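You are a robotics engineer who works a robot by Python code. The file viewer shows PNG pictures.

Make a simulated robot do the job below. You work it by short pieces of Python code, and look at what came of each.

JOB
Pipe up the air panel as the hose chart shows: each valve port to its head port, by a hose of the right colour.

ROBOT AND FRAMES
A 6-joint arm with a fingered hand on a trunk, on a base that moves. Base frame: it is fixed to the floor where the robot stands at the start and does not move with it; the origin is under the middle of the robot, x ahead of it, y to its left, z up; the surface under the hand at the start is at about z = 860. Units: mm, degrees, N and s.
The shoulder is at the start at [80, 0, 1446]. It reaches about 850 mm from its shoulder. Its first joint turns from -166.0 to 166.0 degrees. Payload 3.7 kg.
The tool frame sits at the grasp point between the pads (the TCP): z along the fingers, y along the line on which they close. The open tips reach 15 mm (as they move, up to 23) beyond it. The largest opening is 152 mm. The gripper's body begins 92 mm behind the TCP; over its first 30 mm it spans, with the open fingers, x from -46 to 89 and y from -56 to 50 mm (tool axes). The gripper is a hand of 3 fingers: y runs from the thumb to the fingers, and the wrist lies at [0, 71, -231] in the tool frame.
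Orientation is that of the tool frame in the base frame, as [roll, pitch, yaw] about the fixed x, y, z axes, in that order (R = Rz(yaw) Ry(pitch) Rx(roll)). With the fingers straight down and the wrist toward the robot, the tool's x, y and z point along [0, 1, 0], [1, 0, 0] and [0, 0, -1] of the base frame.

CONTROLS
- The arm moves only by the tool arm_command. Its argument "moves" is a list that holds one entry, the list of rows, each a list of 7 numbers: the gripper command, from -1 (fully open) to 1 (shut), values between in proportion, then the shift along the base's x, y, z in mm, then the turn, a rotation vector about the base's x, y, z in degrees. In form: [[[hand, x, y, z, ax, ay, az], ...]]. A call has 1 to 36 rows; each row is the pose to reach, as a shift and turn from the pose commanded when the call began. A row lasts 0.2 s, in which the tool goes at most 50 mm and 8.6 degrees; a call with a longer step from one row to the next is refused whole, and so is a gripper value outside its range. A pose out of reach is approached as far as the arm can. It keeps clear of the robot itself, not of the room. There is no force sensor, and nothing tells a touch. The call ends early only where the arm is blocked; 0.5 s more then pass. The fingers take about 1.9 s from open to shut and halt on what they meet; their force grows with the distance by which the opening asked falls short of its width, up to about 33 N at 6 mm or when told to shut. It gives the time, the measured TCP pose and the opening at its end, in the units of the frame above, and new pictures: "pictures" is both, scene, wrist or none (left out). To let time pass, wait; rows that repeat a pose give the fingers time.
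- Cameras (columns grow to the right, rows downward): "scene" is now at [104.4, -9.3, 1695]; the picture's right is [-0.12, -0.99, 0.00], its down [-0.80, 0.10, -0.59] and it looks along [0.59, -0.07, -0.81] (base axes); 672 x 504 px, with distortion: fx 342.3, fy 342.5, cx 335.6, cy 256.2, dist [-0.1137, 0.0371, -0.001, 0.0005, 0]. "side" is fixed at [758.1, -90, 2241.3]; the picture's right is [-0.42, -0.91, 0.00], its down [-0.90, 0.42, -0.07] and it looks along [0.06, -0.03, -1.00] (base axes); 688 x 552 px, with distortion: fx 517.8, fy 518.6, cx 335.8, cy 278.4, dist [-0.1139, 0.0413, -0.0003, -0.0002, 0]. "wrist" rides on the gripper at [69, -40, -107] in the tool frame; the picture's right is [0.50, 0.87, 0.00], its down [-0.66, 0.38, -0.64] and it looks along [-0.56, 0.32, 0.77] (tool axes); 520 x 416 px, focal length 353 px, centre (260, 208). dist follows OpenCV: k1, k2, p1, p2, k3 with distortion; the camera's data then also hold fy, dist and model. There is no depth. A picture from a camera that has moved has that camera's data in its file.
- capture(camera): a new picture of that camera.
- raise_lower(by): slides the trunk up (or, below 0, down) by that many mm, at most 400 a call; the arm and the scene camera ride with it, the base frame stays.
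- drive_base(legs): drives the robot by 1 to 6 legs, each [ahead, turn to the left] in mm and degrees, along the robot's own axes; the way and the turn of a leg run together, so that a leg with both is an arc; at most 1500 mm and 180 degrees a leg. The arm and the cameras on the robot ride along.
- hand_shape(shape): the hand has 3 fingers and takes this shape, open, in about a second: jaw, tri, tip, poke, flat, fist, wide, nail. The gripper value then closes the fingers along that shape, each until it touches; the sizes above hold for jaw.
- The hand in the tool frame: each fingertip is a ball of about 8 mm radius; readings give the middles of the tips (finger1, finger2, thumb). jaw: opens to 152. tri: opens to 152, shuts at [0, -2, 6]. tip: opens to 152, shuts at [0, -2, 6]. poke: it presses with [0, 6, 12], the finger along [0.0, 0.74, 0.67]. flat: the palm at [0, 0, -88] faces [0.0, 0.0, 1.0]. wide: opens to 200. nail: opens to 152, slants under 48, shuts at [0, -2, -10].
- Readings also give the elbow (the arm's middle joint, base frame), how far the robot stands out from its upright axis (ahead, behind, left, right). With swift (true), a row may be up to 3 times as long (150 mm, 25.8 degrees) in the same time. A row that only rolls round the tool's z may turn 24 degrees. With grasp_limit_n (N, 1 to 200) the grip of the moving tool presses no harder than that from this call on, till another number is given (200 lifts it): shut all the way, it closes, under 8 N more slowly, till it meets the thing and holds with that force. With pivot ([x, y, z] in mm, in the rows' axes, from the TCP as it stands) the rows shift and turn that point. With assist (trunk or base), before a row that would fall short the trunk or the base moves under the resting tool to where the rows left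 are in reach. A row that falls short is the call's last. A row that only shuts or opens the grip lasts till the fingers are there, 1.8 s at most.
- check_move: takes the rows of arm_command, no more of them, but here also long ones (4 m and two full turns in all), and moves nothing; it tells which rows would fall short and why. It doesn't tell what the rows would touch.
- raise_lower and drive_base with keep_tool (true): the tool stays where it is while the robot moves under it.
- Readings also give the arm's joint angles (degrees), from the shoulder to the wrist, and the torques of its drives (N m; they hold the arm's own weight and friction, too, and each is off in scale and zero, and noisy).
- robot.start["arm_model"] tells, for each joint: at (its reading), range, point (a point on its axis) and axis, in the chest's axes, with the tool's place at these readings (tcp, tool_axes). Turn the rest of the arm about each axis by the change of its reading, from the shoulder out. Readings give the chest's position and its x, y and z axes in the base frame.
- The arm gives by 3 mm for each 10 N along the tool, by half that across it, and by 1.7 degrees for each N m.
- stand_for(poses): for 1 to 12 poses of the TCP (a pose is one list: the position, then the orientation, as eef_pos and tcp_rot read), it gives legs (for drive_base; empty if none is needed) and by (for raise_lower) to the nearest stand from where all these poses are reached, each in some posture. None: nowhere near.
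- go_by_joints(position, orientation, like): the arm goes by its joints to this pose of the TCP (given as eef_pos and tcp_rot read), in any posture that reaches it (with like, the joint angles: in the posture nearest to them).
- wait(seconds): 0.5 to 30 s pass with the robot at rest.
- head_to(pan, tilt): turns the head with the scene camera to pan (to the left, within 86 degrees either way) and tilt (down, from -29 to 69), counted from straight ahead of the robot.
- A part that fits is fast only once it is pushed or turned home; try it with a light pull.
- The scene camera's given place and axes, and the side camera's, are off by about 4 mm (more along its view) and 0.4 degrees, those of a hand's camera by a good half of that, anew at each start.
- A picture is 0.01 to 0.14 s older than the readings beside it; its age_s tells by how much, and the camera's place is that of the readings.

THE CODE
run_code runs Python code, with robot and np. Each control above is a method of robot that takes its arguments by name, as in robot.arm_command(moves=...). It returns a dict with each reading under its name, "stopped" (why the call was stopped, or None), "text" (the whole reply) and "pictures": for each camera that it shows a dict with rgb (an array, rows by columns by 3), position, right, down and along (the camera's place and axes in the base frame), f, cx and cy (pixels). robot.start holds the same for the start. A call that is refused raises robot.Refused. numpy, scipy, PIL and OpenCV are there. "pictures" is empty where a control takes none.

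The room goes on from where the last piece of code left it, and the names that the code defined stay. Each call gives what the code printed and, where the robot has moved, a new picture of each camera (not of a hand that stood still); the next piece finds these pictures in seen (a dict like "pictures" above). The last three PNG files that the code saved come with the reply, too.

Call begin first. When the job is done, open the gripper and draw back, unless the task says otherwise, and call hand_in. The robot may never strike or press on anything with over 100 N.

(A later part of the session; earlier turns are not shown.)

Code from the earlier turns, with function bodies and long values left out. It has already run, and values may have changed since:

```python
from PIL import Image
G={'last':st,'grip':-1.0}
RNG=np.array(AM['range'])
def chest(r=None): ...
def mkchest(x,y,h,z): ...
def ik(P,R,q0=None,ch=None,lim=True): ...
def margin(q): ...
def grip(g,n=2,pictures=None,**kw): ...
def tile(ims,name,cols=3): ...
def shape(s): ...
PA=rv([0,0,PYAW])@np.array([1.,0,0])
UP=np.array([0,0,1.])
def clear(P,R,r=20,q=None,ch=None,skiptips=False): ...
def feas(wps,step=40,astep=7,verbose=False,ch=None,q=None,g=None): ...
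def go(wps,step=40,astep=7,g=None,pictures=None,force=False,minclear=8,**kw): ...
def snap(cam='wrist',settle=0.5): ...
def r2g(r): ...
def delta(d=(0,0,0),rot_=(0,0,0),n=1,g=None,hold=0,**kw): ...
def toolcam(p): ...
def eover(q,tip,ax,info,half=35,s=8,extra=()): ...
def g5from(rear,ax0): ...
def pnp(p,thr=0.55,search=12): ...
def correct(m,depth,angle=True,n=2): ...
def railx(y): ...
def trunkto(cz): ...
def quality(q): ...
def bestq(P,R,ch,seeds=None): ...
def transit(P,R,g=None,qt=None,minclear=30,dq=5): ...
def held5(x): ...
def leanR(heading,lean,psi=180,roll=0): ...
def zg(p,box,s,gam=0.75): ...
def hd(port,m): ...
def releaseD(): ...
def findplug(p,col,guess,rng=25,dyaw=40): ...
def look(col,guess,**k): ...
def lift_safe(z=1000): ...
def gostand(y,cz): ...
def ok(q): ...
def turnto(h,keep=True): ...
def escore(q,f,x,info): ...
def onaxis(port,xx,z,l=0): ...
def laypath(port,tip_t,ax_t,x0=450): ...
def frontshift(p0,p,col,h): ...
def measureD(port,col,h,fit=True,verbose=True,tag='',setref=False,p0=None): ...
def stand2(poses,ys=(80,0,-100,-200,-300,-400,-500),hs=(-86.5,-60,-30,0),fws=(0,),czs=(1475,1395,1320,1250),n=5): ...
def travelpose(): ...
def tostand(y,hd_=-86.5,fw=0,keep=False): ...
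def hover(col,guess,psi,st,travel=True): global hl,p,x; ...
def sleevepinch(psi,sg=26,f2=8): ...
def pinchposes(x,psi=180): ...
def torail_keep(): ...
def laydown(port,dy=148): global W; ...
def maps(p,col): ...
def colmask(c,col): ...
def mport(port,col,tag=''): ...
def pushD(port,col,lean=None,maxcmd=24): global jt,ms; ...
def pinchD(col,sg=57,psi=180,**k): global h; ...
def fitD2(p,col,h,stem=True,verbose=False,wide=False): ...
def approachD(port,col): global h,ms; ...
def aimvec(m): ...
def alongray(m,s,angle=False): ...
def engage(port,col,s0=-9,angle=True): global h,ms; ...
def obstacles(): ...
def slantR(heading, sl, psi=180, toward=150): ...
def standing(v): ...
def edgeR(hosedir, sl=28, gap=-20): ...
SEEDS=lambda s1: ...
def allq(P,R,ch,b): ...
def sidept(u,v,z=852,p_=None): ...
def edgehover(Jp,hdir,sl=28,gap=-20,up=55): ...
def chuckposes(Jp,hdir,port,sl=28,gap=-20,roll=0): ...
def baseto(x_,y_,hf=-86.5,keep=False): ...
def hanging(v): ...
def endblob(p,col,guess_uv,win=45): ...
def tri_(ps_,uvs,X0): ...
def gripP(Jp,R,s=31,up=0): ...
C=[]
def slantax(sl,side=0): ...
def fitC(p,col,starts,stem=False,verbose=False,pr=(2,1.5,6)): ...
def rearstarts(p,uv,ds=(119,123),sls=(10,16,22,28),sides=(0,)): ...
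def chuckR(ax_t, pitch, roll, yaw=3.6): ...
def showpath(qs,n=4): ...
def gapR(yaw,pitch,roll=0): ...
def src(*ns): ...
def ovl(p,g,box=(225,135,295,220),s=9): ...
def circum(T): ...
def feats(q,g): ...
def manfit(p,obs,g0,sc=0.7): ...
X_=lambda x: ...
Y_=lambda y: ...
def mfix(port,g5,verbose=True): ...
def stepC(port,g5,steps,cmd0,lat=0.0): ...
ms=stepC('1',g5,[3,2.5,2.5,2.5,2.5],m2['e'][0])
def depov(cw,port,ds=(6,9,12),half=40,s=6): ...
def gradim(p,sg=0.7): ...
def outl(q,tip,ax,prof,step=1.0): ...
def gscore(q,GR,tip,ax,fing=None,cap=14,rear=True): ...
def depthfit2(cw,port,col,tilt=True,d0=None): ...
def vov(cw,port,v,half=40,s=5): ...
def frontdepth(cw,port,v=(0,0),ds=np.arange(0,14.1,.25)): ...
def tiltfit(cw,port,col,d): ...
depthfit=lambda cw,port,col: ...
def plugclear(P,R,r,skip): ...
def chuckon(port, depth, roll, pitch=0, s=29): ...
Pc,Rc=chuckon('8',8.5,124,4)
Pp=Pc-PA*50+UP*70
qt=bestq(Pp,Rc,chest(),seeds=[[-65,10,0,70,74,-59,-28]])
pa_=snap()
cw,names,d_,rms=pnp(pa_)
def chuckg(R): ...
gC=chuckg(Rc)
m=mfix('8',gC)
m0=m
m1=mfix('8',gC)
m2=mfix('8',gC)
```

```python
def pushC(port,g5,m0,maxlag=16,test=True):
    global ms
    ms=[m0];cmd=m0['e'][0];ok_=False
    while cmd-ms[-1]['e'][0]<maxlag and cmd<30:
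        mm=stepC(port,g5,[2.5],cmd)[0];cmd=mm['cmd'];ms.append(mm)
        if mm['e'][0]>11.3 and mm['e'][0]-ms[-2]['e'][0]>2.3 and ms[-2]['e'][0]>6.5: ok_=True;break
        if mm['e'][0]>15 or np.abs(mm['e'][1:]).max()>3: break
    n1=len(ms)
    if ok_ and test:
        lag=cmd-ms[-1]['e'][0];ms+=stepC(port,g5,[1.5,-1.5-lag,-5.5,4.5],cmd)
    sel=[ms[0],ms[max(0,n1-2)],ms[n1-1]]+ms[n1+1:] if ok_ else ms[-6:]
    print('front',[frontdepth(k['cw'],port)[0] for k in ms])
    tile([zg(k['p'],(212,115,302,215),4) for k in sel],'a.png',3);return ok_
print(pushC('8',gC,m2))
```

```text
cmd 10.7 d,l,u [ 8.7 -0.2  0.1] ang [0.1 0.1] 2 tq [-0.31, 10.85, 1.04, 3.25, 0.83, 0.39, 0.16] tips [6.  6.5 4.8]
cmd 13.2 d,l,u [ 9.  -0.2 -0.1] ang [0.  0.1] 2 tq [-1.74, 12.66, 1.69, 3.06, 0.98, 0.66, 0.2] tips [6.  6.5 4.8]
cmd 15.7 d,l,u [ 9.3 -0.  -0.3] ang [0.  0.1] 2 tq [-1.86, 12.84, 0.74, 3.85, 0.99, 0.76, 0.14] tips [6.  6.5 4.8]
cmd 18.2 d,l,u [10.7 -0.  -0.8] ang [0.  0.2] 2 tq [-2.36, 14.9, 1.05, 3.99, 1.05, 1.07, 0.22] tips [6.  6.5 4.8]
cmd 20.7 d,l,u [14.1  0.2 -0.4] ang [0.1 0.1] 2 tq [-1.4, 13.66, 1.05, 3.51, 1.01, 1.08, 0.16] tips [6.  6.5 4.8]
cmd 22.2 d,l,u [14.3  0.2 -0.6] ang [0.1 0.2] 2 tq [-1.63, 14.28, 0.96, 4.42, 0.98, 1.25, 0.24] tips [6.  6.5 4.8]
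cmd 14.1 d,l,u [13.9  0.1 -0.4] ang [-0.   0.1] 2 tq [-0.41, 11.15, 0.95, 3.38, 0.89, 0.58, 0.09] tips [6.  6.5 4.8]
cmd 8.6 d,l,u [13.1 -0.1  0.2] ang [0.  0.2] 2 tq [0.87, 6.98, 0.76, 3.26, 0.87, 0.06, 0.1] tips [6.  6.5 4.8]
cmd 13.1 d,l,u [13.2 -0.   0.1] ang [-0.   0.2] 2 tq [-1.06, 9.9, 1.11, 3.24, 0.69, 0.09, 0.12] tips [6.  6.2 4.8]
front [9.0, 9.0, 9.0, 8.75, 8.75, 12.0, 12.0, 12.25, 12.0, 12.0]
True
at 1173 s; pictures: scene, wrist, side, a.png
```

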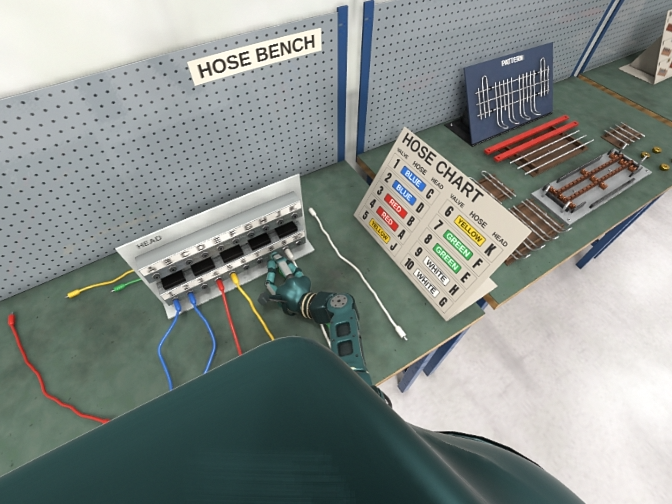

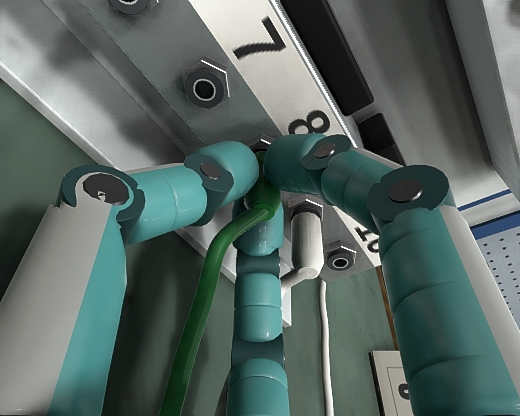

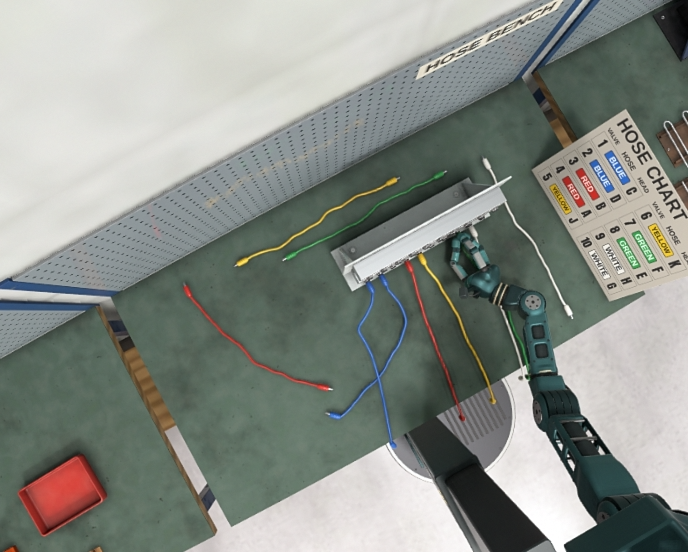

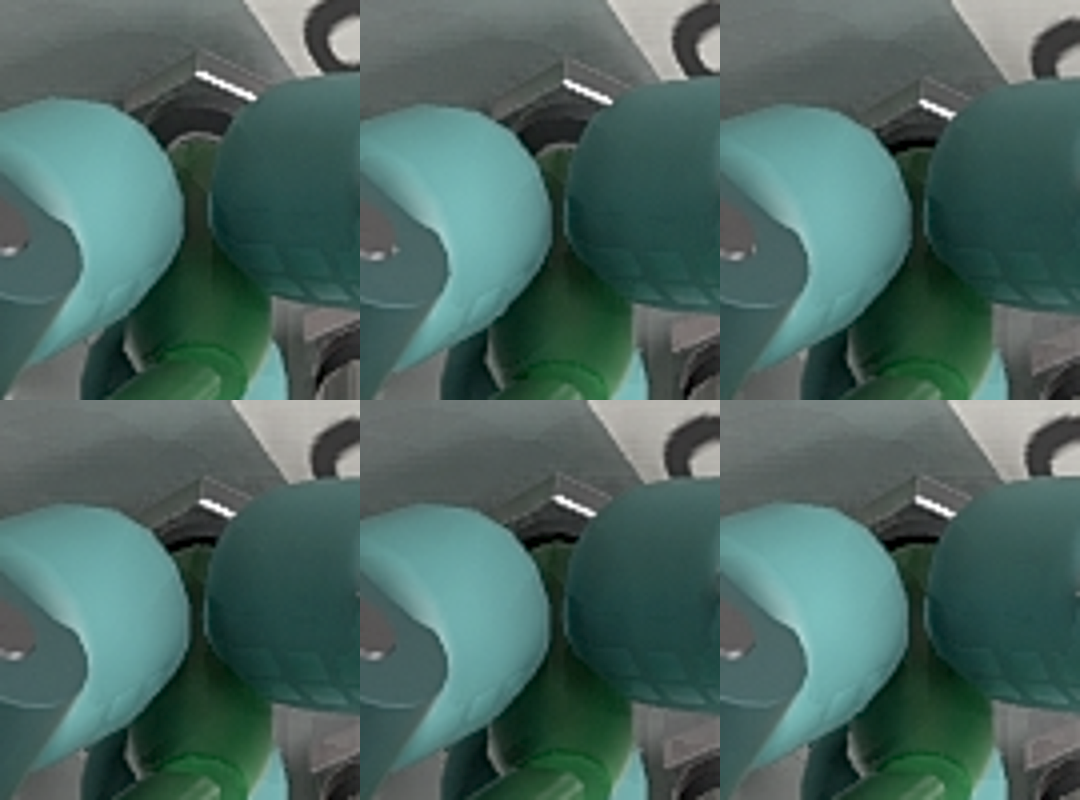

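```python
def releaseC(up=55):
    grip(r2g(20),3,grasp_limit_n=200);delta(-PA*28,n=3);grip(r2g(25),2);delta(-PA*15+UP*up,n=4)
def chuckat(port,dep=9,roll=124,pitch=4):
    global gC,m2
    Pc,Rc=chuckon(port,dep,roll,pitch);gC=chuckg(Rc)
    go([(Pc-PA*42+UP*55-G['off'],Rc)],g=r2g(26));m=mfix(port,gC)
    go([(Pc-PA*27+UP*30-G['off'],Rc),(Pc-PA*27-G['off'],Rc)],step=12);m=mfix(port,gC);print('front',frontdepth(m['cw'],port))
    return m
def closeC(port,m,dep=8.5):
    grip(r2g(20),2)
    correct(m,dep,angle=False);m=mfix(port,gC);print(frontdepth(m['cw'],port));m0=m
    if np.abs(m['e']-[dep,0,0]).max()>0.9: correct(m,dep,angle=False)
    grip(1,3,grasp_limit_n=5);grip(1,3,grasp_limit_n=22);m2=mfix(port,gC);print(frontdepth(m2['cw'],port),G['last']['fingertips'])
    Image.fromarray(np.hstack([zg(k['p'],(205,115,315,225),4) for k in (m0,m2)])).save('b.png');return m2
releaseC()
m=chuckat('9',10.5)
```

```text
d,l,u [-32.13   2.52  54.27] ang [-0.   0.2] rings ['7', '10', 'J'] rms 0.04 off [ 0.3 -0.1 -0.2  0.  -0.1 -0.1] tq [-0.31, 8.0, 1.71, 3.19]
d,l,u [-14.72   0.67   0.11] ang [0.1 0.2] rings ['10'] rms 0.00 off [-0.8 -1.2 -0.5 -0.  -0.  -0. ] tq [-0.8, 8.91, 1.02, 3.37]
front (9.25, 60.0)
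at 1181 s; pictures: scene, wrist, side
```

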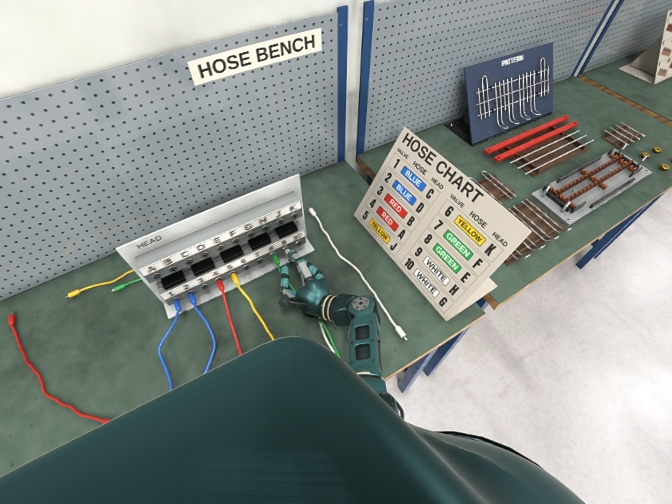

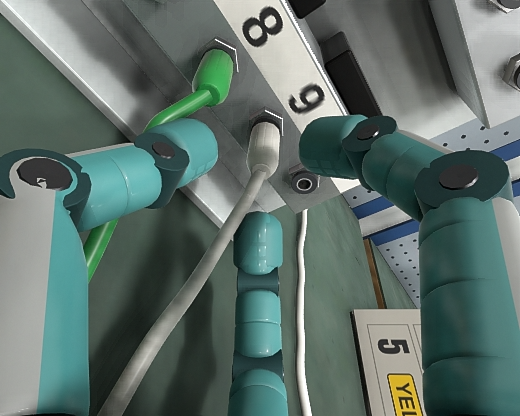

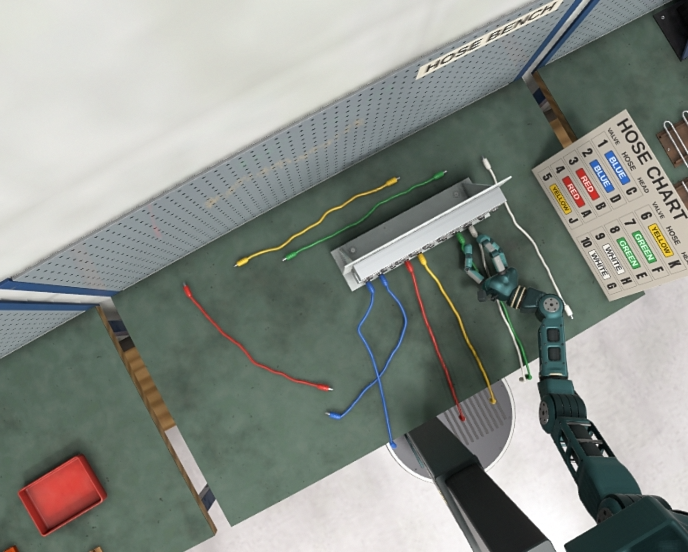

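```python
m2=closeC('9',m,10)
print(pushC('9',gC,m2,maxlag=10))
```

```text
d,l,u [8.56 0.92 0.12] ang [0.1 0.1] rings ['10'] rms 0.00 off [-0.  -0.1 -0.3 -0.  -0.   0. ] tq [-0.69, 10.08, 0.61, 3.09]
(10.5, 58.6)
d,l,u [10.84 -0.07 -0.19] ang [0.1 0.1] rings ['10'] rms 0.00 off [-1.3 -1.4 -1.1  0.   0.  -0. ] tq [-0.24, 10.17, 1.1, 2.62]
(10.5, 24.0) [[9.8, 5.6, 5.5], [-12.9, 7.4, 5.8], [0.1, -10.3, 6.0]]
cmd 13.3 d,l,u [11.6  0.1  0.1] ang [0.  0.1] 1 tq [-1.34, 12.03, 0.71, 4.14, 1.06, 0.23, 0.06] tips [5.1 5.8 5. ]
cmd 15.8 d,l,u [12.1 -0.1  0.1] ang [0.  0.1] 1 tq [-1.67, 13.93, 1.5, 4.63, 1.28, 0.6, 0.05] tips [5.1 5.8 5.1]
cmd 18.3 d,l,u [12.9 -0.5 -0.2] ang [0.2 0.2] 1 tq [-2.54, 14.72, 1.46, 4.05, 1.33, 0.86, 0.0] tips [5.1 5.8 5.1]
cmd 20.8 d,l,u [13.7  0.1  0.3] ang [0.1 0.1] 1 tq [-2.03, 15.9, 1.41, 4.43, 1.54, 0.93, 0.01] tips [5.1 4.5 5.1]
cmd 23.3 d,l,u [14.1  0.3  0. ] ang [0.1 0.2] 1 tq [-2.73, 16.93, 0.8, 4.24, 1.37, 1.27, 0.24] tips [5.1 4.5 5.1]
cmd 25.8 d,l,u [15.4 -0.4 -0.4] ang [0.1 0.1] 1 tq [-2.84, 17.88, 1.27, 6.04, 1.6, 1.44, 0.13] tips [5.1 4.5 5.1]
front [10.5, 10.75, 10.5, 10.5, 12.25, 12.5, 12.0]
False
at 1194 s; pictures: scene, wrist, side, b.png, a.png
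```

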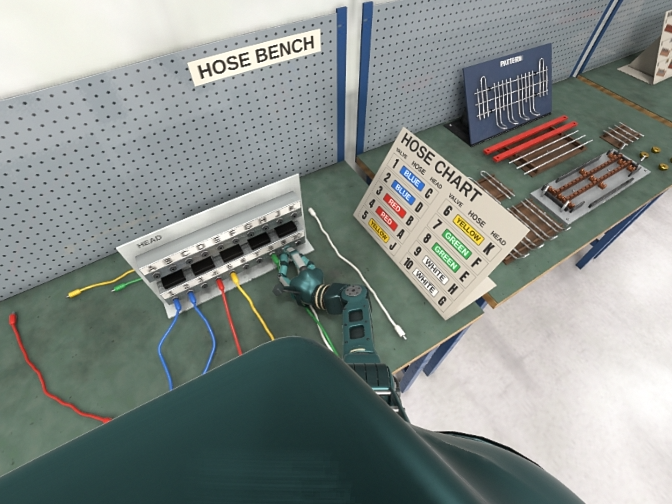

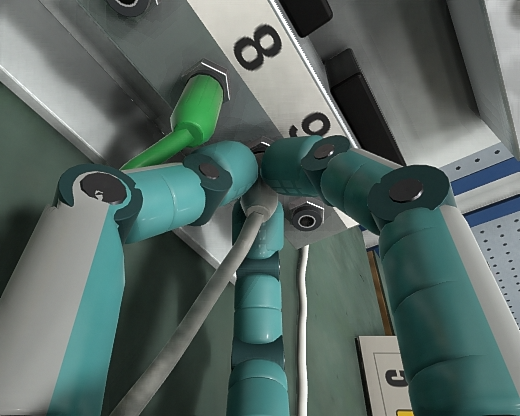

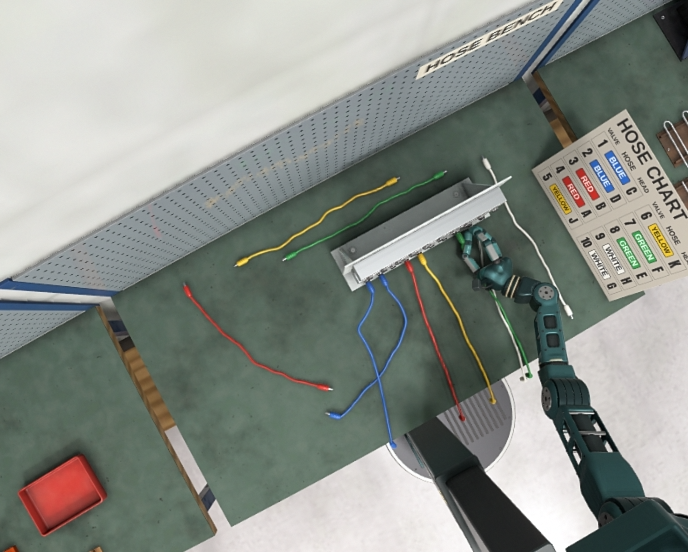

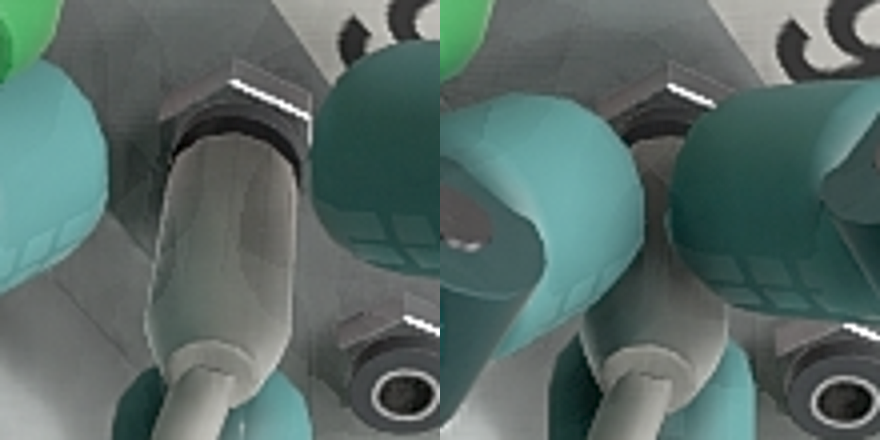

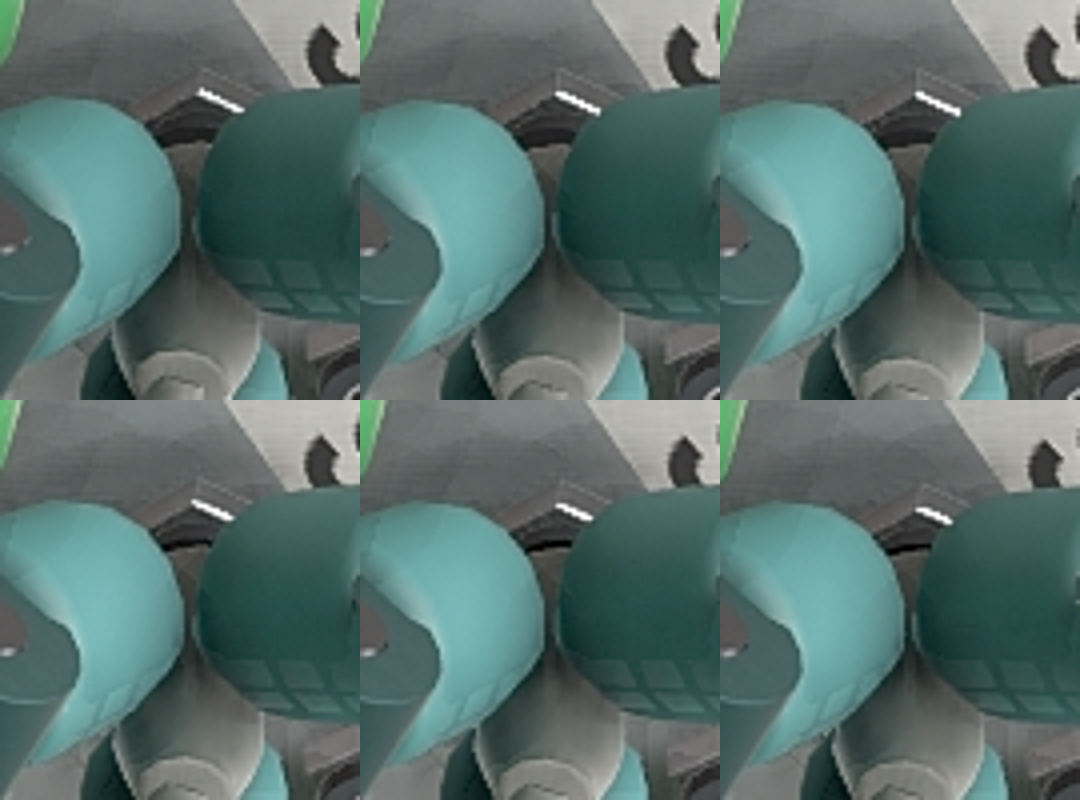

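```python
mm=stepC('9',gC,[-11,-5.5,4.5],ms[-1]['cmd']);print([frontdepth(k['cw'],'9') for k in mm])
releaseC()
m=mfix('9',gC);print([(n,frontdepth(m['cw'],n)) for n in '89'])
```

```text
cmd 14.8 d,l,u [14.1 -0.2  0.2] ang [0.  0.2] 1 tq [-0.36, 11.51, 1.05, 3.92, 1.25, 0.47, -0.01] tips [5.1 4.5 4.8]
cmd 9.3 d,l,u [12.5  0.   0.7] ang [0.1 0. ] 1 tq [0.32, 9.51, 0.85, 2.78, 0.92, 0.05, 0.12] tips [5.1 5.6 4.8]
cmd 13.8 d,l,u [12.8 -0.   0.4] ang [0.1 0. ] 1 tq [-1.15, 10.69, 1.28, 3.43, 0.97, 0.27, 0.12] tips [5.2 5.7 4.8]
[(12.25, 19.1), (12.25, 22.7), (12.0, 22.2)]
d,l,u [-29.68   0.17  54.7 ] ang [0.  0.1] rings ['7', '10', 'J', 'K'] rms 0.04 off [-0.7 -0.6 -1.5  0.  -0.  -0. ] tq [-0.7, 8.62, 1.23, 4.23]
[('8', (11.5, 58.5)), ('9', (1.75, -0.0))]
at 1204 s; pictures: scene, wrist, side
```

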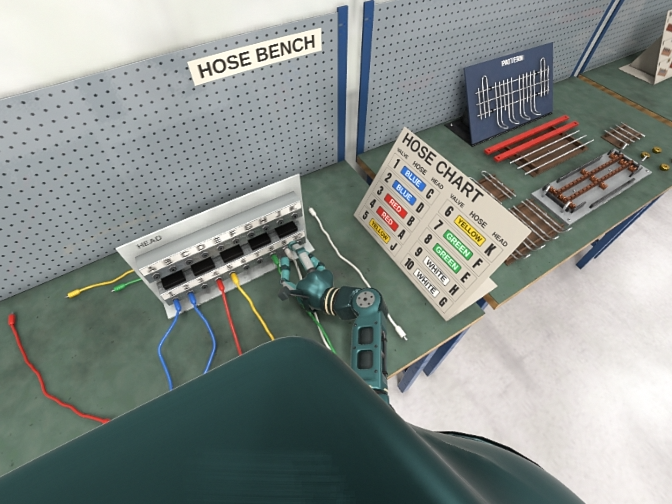

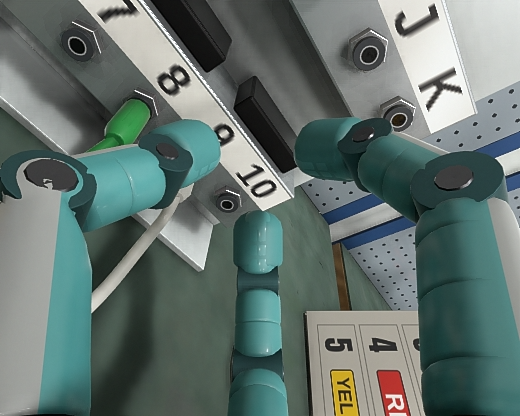

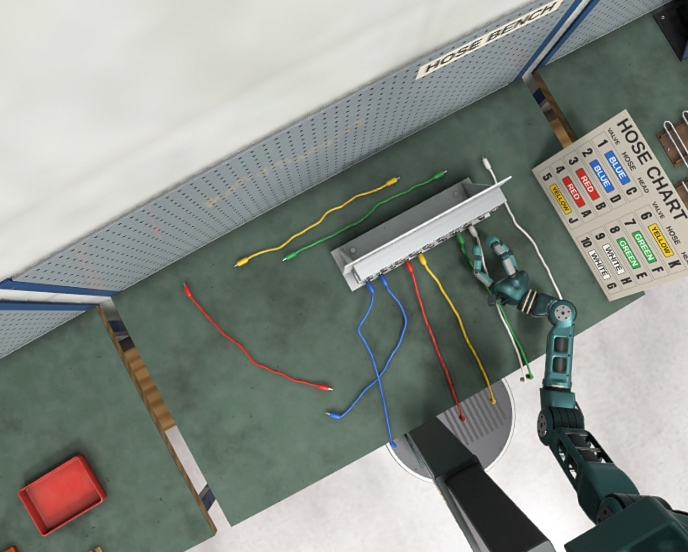

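```python
g=np.array([470,-662,180.])
for s in stand2(pinchposes(g),ys=(-100,-200,-320,-420),hs=(-86.5,),fws=(0,),czs=(1475,1395,1320),n=8): print(s)
print(RNG)
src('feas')
```

```text
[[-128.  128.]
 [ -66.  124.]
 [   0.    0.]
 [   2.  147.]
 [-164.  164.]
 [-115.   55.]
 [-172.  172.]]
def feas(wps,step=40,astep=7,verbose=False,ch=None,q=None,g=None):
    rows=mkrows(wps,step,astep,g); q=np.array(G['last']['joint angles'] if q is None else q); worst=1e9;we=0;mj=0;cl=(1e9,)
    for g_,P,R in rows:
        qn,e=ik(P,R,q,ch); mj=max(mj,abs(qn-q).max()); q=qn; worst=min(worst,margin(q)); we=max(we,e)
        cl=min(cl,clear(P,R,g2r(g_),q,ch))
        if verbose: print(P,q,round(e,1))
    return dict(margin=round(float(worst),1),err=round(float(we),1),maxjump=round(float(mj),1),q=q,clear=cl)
at 1204 s; pictures: none, as the robot has not moved
```

```python
Pn,Rn=pinchposes(g)[1]
print(Pn,Rn.round(2))
for by in (0,-150,-320,-500):
  for cz in (1475,1320):
    b=(railx(by),by,-86.5);ch=mkchest(b[0],b[1],b[2],cz)
    print(by,cz,[(q.round().tolist(),round(quality(q))) for q in allq(Pn,Rn,ch,b)][:3])
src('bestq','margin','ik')
```

```text
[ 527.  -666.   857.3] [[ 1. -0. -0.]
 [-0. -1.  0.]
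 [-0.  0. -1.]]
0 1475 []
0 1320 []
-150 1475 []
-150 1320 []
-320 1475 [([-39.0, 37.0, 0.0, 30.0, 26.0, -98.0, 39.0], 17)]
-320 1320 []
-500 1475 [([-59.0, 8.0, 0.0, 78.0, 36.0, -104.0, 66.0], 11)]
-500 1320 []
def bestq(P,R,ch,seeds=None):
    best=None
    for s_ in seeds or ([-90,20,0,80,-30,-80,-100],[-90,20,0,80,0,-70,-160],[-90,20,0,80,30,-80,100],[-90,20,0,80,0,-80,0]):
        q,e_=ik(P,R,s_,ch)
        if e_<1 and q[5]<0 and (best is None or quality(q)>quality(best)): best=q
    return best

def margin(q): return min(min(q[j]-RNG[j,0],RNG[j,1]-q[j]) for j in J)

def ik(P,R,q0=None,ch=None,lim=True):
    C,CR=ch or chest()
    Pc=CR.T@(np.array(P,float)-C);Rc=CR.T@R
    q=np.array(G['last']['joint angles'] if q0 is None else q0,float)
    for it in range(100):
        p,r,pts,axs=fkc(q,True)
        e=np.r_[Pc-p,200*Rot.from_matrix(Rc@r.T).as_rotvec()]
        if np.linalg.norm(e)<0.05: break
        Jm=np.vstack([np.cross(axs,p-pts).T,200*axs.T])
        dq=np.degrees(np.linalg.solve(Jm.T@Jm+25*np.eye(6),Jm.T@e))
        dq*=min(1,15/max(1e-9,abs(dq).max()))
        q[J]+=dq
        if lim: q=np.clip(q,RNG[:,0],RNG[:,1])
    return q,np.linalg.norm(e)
at 1204 s; pictures: none, as the robot has not moved
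```

```python
b=G['last']['robot x, y, heading'];print(b)
for cz in (1475,1440,1395):
    ch=mkchest(b[0],b[1],b[2],cz);print(cz,[(q.round().tolist(),round(quality(q))) for q in allq(Pn,Rn,ch,b)][:3])
ch=mkchest(b[0],b[1],b[2],1475);q=np.array([-39,37,0,30,26,-98,39.])
Wt=[([527,-666,890],leanR(180,0)),([540,-660,960],leanR(205,0)),([560,-655,1050],leanR(240,20)),([580,-655,1160],leanR(270,45)),([600,-650,1280],leanR(285,70)),([620,-630,1365],leanR(305,88)),([700,-520,1365],leanR(350,88)),([680,-420,1365],leanR(40,88)),([609,-381,1365],leanR(90,88))]
for P_,R_ in Wt:
    q,e=ik(np.array(P_,float),R_,q,ch);print(P_,q.round(),round(e,1),round(margin(q)),clear(np.array(P_,float),R_,10,q,ch))
```

```text
[209.2, -321.2, -86.9]
1475 [([-40.0, 37.0, 0.0, 30.0, 26.0, -98.0, 39.0], 17)]
1440 [([-40.0, 31.0, 0.0, 49.0, 28.0, -109.0, 46.0], 6)]
1395 []
[527, -666, 890] [ -40.   32.    0.   48.   28. -109.   45.] 0.0 6 (16.0, 'table', 'f1tip')
[540, -660, 960] [ -44.   34.    0.   62.   19. -115.   30.] 89.5 0 (86.0, 'table', 'f1tip')
[560, -655, 1050] [ -65.   39.    0.   80.  -30. -115.  -10.] 244.8 0 (151.8, 'chart', 'f2tip')
[580, -655, 1160] [ -78.   33.    0.   92.  -79. -115.  -50.] 129.9 0 (209.0, 'chart', 'f2tip')
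[600, -650, 1280] [ -84.   29.    0.  108.  -97. -115.  -58.] 11.5 0 (260.4, 'table', 'elbow')
[620, -630, 1365] [-87.  22.   0. 125. -93. -94. -59.] 0.0 21 (241.7, 'table', 'elbow')
[700, -520, 1365] [-85.  15.   0. 138. -51. -74. -71.] 0.0 9 (231.1, 'table', 'elbow')
[680, -420, 1365] [ -62.   15.    0.  139.   27.  -68. -103.] 0.0 8 (234.4, 'table', 'elbow')
[609, -381, 1365] [ -54.   29.    0.  112.   84.  -87. -130.] 0.0 28 (256.4, 'plate', 'cam')
at 1204 s; pictures: none, as the robot has not moved
```

```python
Wt=[([527,-666,860],leanR(180,0)),([527,-666,880],leanR(180,0)),([545,-668,885],leanR(210,0)),([570,-672,895],leanR(240,5)),([595,-675,920],leanR(270,15)),([610,-675,1000],leanR(285,32)),([620,-670,1100],leanR(295,48)),([620,-665,1200],leanR(300,63)),([620,-655,1290],leanR(305,77)),([640,-620,1365],leanR(315,88))]
for by in (-320,-280):
  for cz in (1475,1440):
    ch=mkchest(railx(by),by,b[2],cz);q=np.array([-39,37,0,30,26,-98,39.]);print(by,cz)
    for P_,R_ in Wt:
        q,e=ik(np.array(P_,float),R_,q,ch);print('  ',P_,q.round(),round(e,1),round(margin(q)),clear(np.array(P_,float),R_,10,q,ch,skiptips=True))
```

```text
-320 1475
   [527, -666, 860] [-40.  36.   0.  32.  26. -99.  40.] 0.0 16 (4.9, 'table', 'f1')
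   [527, -666, 880] [ -40.   33.    0.   43.   27. -106.   43.] 0.0 9 (24.9, 'table', 'f1')
   [545, -668, 885] [ -45.   46.    0.   18.   12. -102.   16.] 2.8 13 (29.9, 'table', 'f1')
   [570, -672, 895] [ -53.   48.    0.   18.   -7. -105.   -2.] 17.2 10 (38.0, 'table', 'f1')
   [595, -675, 920] [ -61.   43.    0.   30.  -28. -105.  -20.] 0.0 10 (58.9, 'table', 'f1')
   [610, -675, 1000] [ -69.   28.    0.   71.  -49. -115.  -36.] 0.0 0 (120.9, 'chart', 'f2')
   [620, -670, 1100] [ -75.   21.    0.   95.  -65. -112.  -48.] 0.0 3 (176.0, 'chart', 'th')
   [620, -665, 1200] [ -79.   19.    0.  111.  -77. -107.  -55.] 0.0 8 (228.9, 'chart', 'th')
   [620, -655, 1290] [-82.  19.   0. 122. -84. -98. -58.] 0.0 17 (235.2, 'table', 'elbow')
   [640, -620, 1365] [-86.  20.   0. 129. -84. -88. -61.] 0.0 18 (237.2, 'table', 'elbow')
-320 1440
   [527, -666, 860] [ -40.   31.    0.   50.   28. -110.   46.] 0.0 5 (4.9, 'table', 'f1')
   [527, -666, 880] [ -40.   30.    0.   56.   29. -115.   49.] 0.0 0 (24.9, 'table', 'f1')
   [545, -668, 885] [ -45.   39.    0.   41.   13. -115.   20.] 15.8 0 (29.9, 'table', 'f1')
   [570, -672, 895] [ -53.   49.    0.   23.   -7. -111.   -3.] 0.0 4 (38.0, 'table', 'f1')
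   [595, -675, 920] [ -61.   39.    0.   47.  -30. -115.  -26.] 5.7 0 (58.9, 'table', 'f1')
   [610, -675, 1000] [ -69.   28.    0.   78.  -52. -115.  -42.] 23.2 0 (120.9, 'chart', 'f2')
   [620, -670, 1100] [ -75.   23.    0.  100.  -68. -115.  -55.] 0.0 0 (176.0, 'chart', 'th')
   [620, -665, 1200] [ -79.   23.    0.  114.  -79. -108.  -62.] 0.0 7 (208.1, 'table', 'elbow')
   [620, -655, 1290] [-82.  23.   0. 124. -85. -99. -66.] 0.0 16 (209.3, 'table', 'elbow')
   [640, -620, 1365] [-86.  25.   0. 131. -84. -89. -68.] 0.0 16 (214.9, 'table', 'elbow')
-280 1475
   [527, -666, 860] [-37.  51.   0.   2.  24. -85.  31.] 15.7 0 (4.9, 'table', 'f1')
   [527, -666, 880] [-37.  52.   0.   2.  24. -87.  32.] 4.6 0 (24.9, 'table', 'f1')
   [545, -668, 885] [-42.  54.   0.   2.   9. -95.  12.] 24.0 0 (29.9, 'table', 'f1')
   [570, -672, 895] [-49.  56.   0.   2.  -8. -96.  -4.] 34.1 0 (38.0, 'table', 'f1')
   [595, -675, 920] [-58.  56.   0.   2. -29. -90. -16.] 10.5 0 (58.9, 'table', 'f1')
   [610, -675, 1000] [ -62.   78.    0.    3. -127. -115.  172.] 701.2 0 (120.9, 'chart', 'f2')
   [620, -670, 1100] [ -59.   43.    0.   87.  -65. -105.  172.] 461.9 0 (176.0, 'chart', 'th')
   [620, -665, 1200] [ -65.   37.    0.  116.  -73. -104.  172.] 411.9 0 (228.9, 'chart', 'th')
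   [620, -655, 1290] [-70.  36.   0. 132. -77. -98. 172.] 389.3 0 (281.9, 'chart', 'th')
   [640, -620, 1365] [-75.  37.   0. 142. -73. -91. 172.] 374.0 0 (293.2, 'table', 'elbow')
-280 1440
   [527, -666, 860] [ -37.   43.    0.   27.   25. -101.   38.] 0.0 14 (4.9, 'table', 'f1')
   [527, -666, 880] [ -37.   39.    0.   40.   26. -109.   42.] 0.0 6 (24.9, 'table', 'f1')
   [545, -668, 885] [ -42.   53.    0.   11.   10. -103.   14.] 9.0 9 (29.9, 'table', 'f1')
   [570, -672, 895] [ -49.   55.    0.   11.   -9. -104.   -5.] 19.6 9 (38.0, 'table', 'f1')
   [595, -675, 920] [ -58.   75.    0.    3. -153. -115.  172.] 724.4 0 (58.9, 'table', 'f1')
   [610, -675, 1000] [ -62.   74.    0.    3. -137. -115.  172.] 678.2 0 (120.9, 'chart', 'f2')
   [620, -670, 1100] [ -56.   75.    0.   41.  -58. -115.  172.] 539.4 0 (176.0, 'chart', 'th')
   [620, -665, 1200] [ -66.   40.    0.  119.  -75. -106.  172.] 392.7 0 (228.9, 'chart', 'th')
   [620, -655, 1290] [-71.  40.   0. 133. -78. -99. 172.] 371.2 0 (269.4, 'table', 'elbow')
   [640, -620, 1365] [-75.  42.   0. 142. -74. -93. 172.] 356.6 0 (278.9, 'table', 'elbow')
at 1204 s; pictures: none, as the robot has not moved
```

```python
delta(-PA*70+UP*40,n=3)
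trunkto(1475);shape('nail')
Ph=Pn+[0,0,45];qt,e=ik(Ph,Rn,[-39,33,0,45,26,-108,43]);print(qt,e)
transit(Ph,Rn,g=r2g(34),qt=qt);grip(r2g(34),1,grasp_limit_n=200)
x,p,hl=look('white',g)
```

```text
[ -39.59   31.26    0.     51.46   28.   -111.83   46.43] 0.013069631914523226
plug [ 469.2 -664.4  183.9] 0.103 0.83
at 1212 s; pictures: scene, wrist, side, b.png
```

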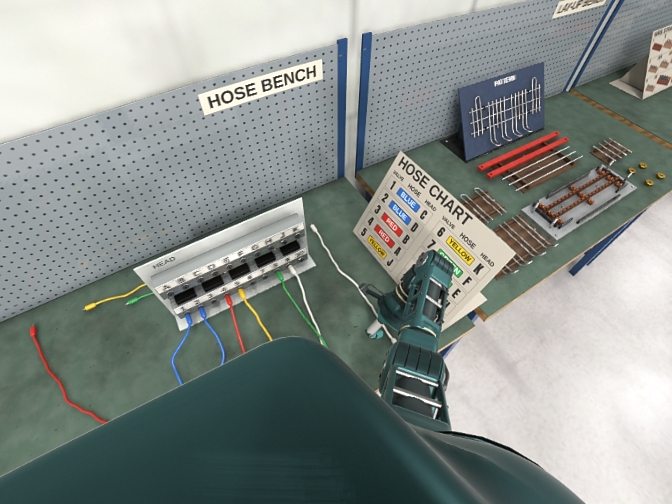

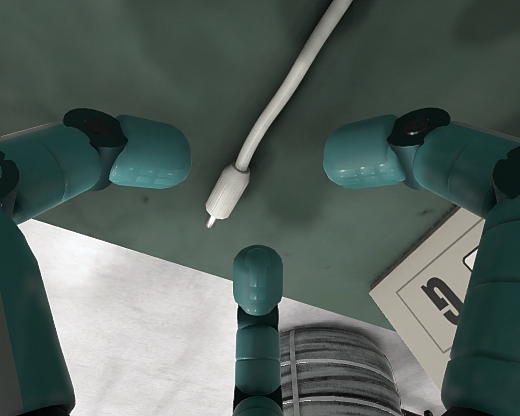

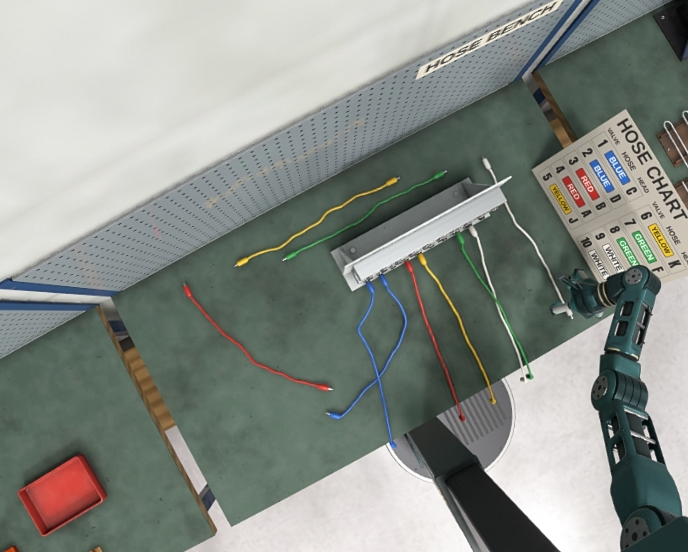

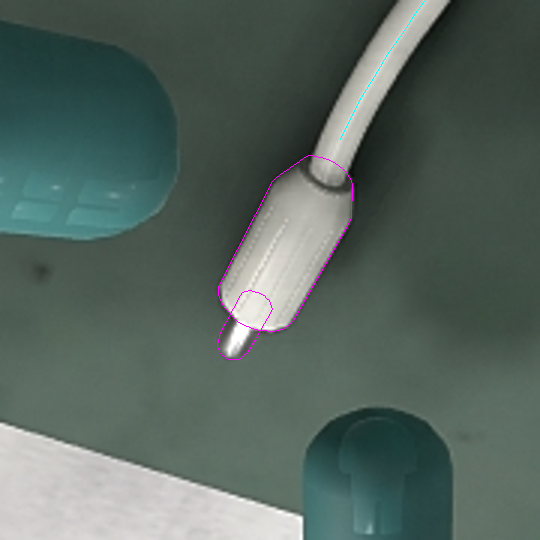

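```python
pinchD('white',lift=(12,14))
h,info=fitD2(C[-1],'white',[-13,-6,-9.7,185,2],wide=True);print(h.round(1),round(info['rms'],2),info['n'],held5(h))
Image.fromarray(eover(toolcam(C[-1]),*held5(h),info,half=45,s=6)).save('/tmp/b.png')
Wt=[([538,-660,890],leanR(210,0)),([555,-655,902],leanR(240,5)),([588,-665,925],leanR(270,18)),([610,-675,1000],leanR(288,37)),([620,-670,1100],leanR(297,52)),([620,-665,1200],leanR(300,65)),([620,-655,1290],leanR(305,77)),([640,-620,1365],leanR(315,88))]
print(feas(Wt,15,5))
```

```text
[ 526.   -660.13  865.5 ] [ 526.04 -660.53  865.5 ] 182.17573373847088
down [ 525.6 -664.1  857.3] 24.2 [ 16.4   9.9  -9.7 -16.4  10.1  -9.8   0.9 -20.1  -9.7]
shut [ 527.2 -664.8  857.6] 8.7 [  8.7   5.7 -10.7  -7.2   4.1 -10.5  -0.2 -13.8 -10.2]
lift [ 525.8 -664.4  866.9] 7.2 [  8.7   5.4 -10.   -6.6   3.2  -9.8  -0.1 -13.9  -9.7]
lift [ 525.3 -664.   880.9] 6.9 [  8.3   4.6 -11.1  -6.6   3.2  -9.8  -0.1 -13.9  -9.7]
firm [ 525.4 -664.1  880.9] 5.6 [  8.3   3.3 -11.3  -6.6   3.2  -9.8  -0.1 -13.2 -10.5]
[-14.3  -8.6  -9.7 183.7   2.7] 0.5 79
[-13.3  -8.5  -9.7 186.9  -3.9] 0.43 100 (array([-54.89, -13.56, -12.54]), array([-0.99, -0.12, -0.07]))
{'margin': 1.2, 'err': 0.0, 'maxjump': 7.7, 'q': array([-85.14,  20.37,   0.  , 129.03, -83.41, -87.89, -60.89]), 'clear': (25.4, 'table', 'thtip')}
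at 1222 s; pictures: scene, wrist, side, a.png, b.png
```

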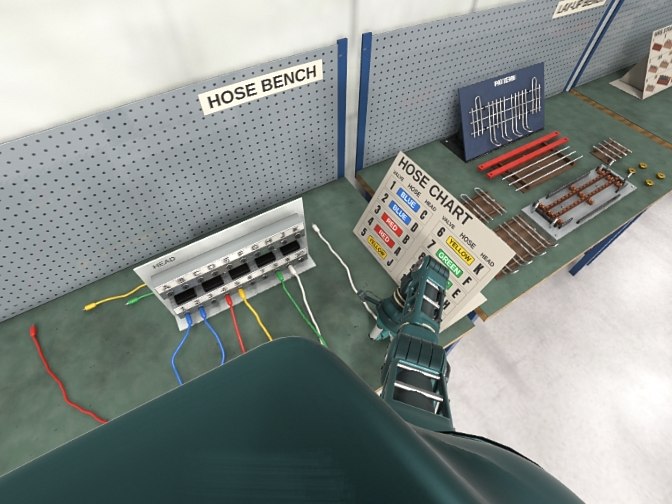

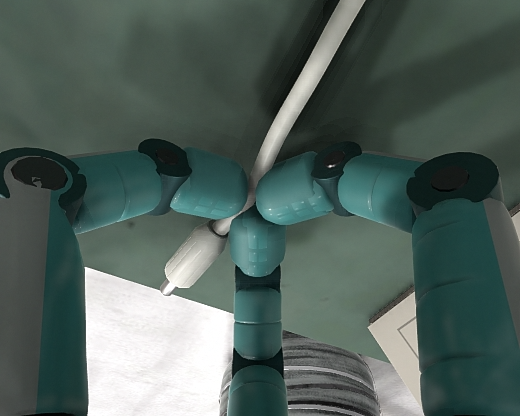

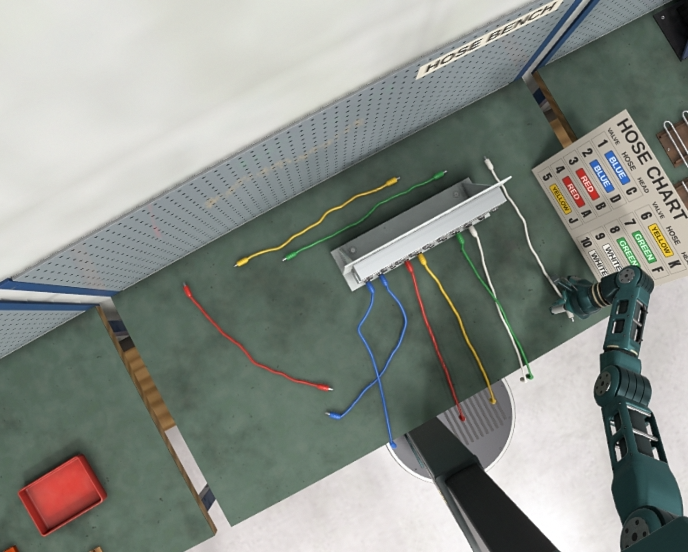

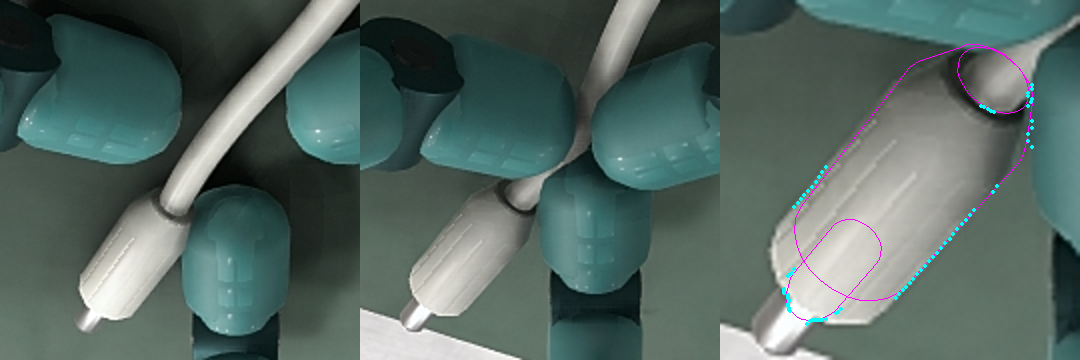

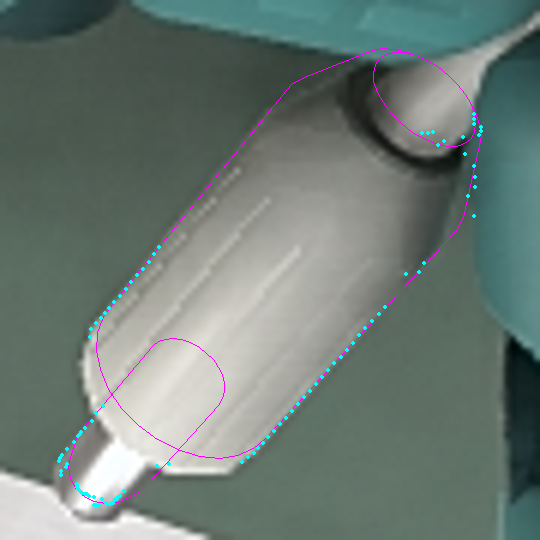

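```python
go(Wt[:3],step=15,astep=5);pa_=snap();s1_=snap('side',0)
go(Wt[3:5],step=20,astep=5);pb_=snap();s2_=snap('side',0)
Image.fromarray(np.hstack([pa_['rgb'],pb_['rgb']])).save('/tmp/a.png')
Image.fromarray(np.hstack([zg(s1_,(430,130,660,400),2),zg(s2_,(430,130,660,400),2)])).save('/tmp/b.png')
```

```text
at 1230 s; pictures: scene, wrist, side, a.png, b.png
```

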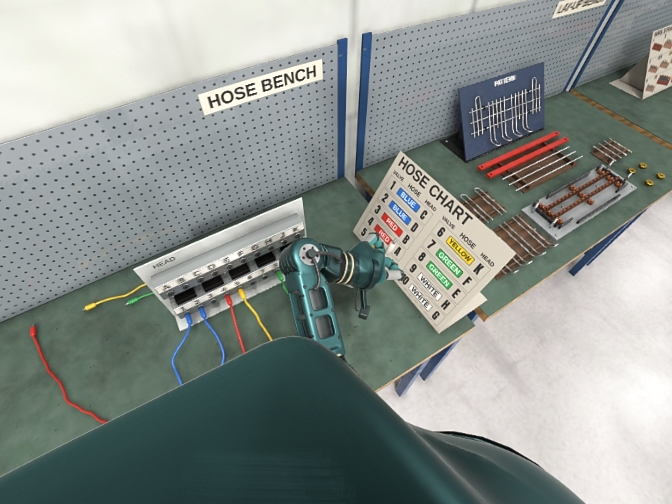

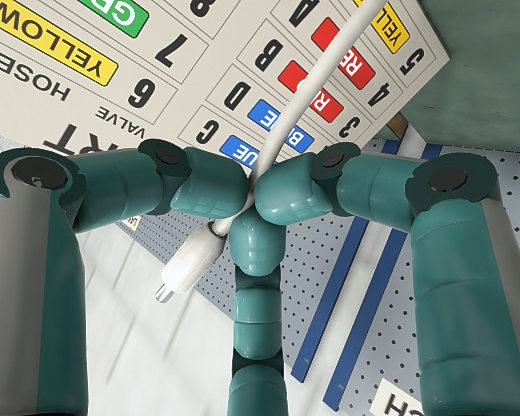

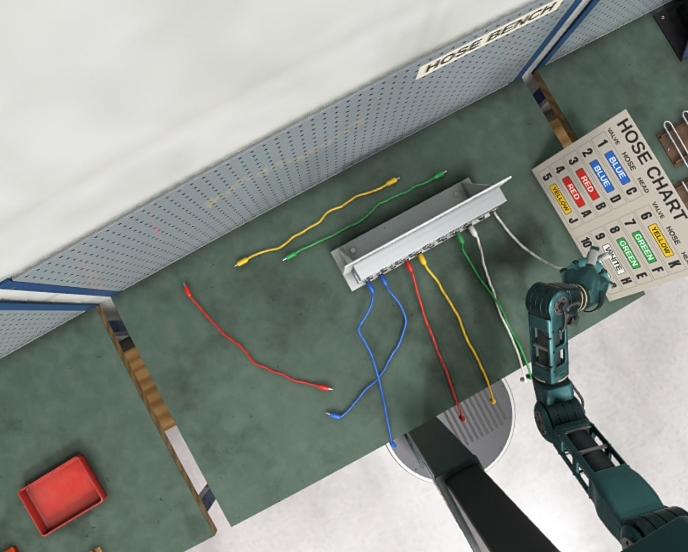

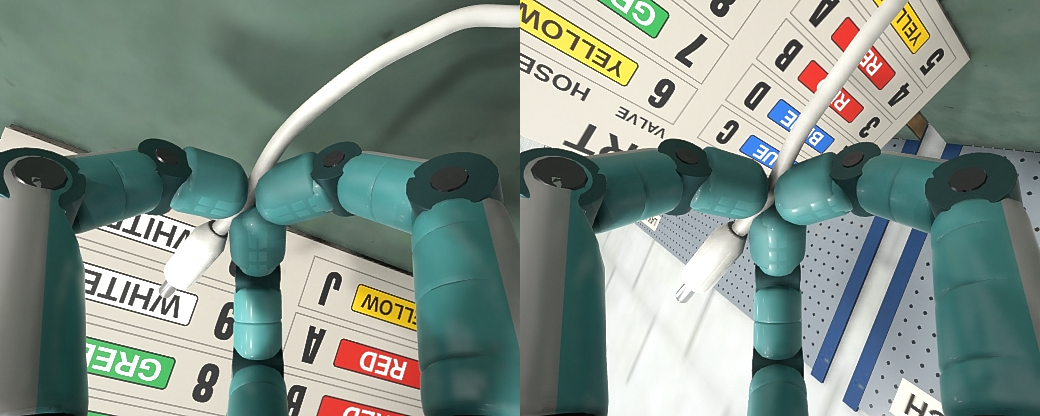

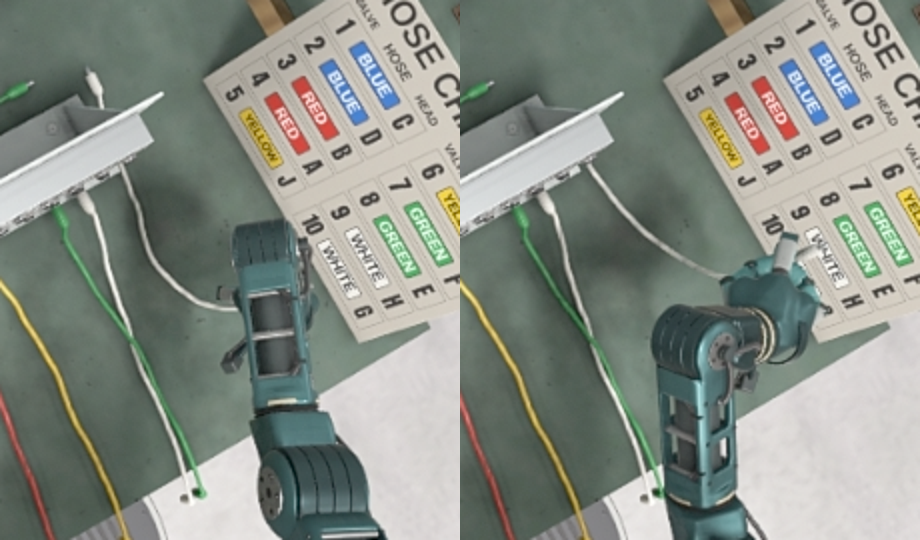

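```python
W2=[([610,-690,1200],leanR(300,66)),([605,-690,1290],leanR(305,78))]
print(feas(W2,20,5));go(W2,step=15,astep=5);s1_=snap('side',0.5);c1_=snap('scene',0)
W3=[([620,-660,1365],leanR(310,88))]
go(W3,step=15,astep=5);s2_=snap('side',0.5);c2_=snap('scene',0)
Image.fromarray(np.hstack([zg(s1_,(430,130,688,400),2),zg(s2_,(430,130,688,400),2)])).save('/tmp/b.png')
```

```text
{'margin': 7.0, 'err': 0.0, 'maxjump': 3.2, 'q': array([-75.05,  17.33,   0.  , 123.26, -79.39, -93.16, -58.57]), 'clear': (179.6, 'chart', 'th')}
at 1236 s; pictures: scene, wrist, side, b.png
```

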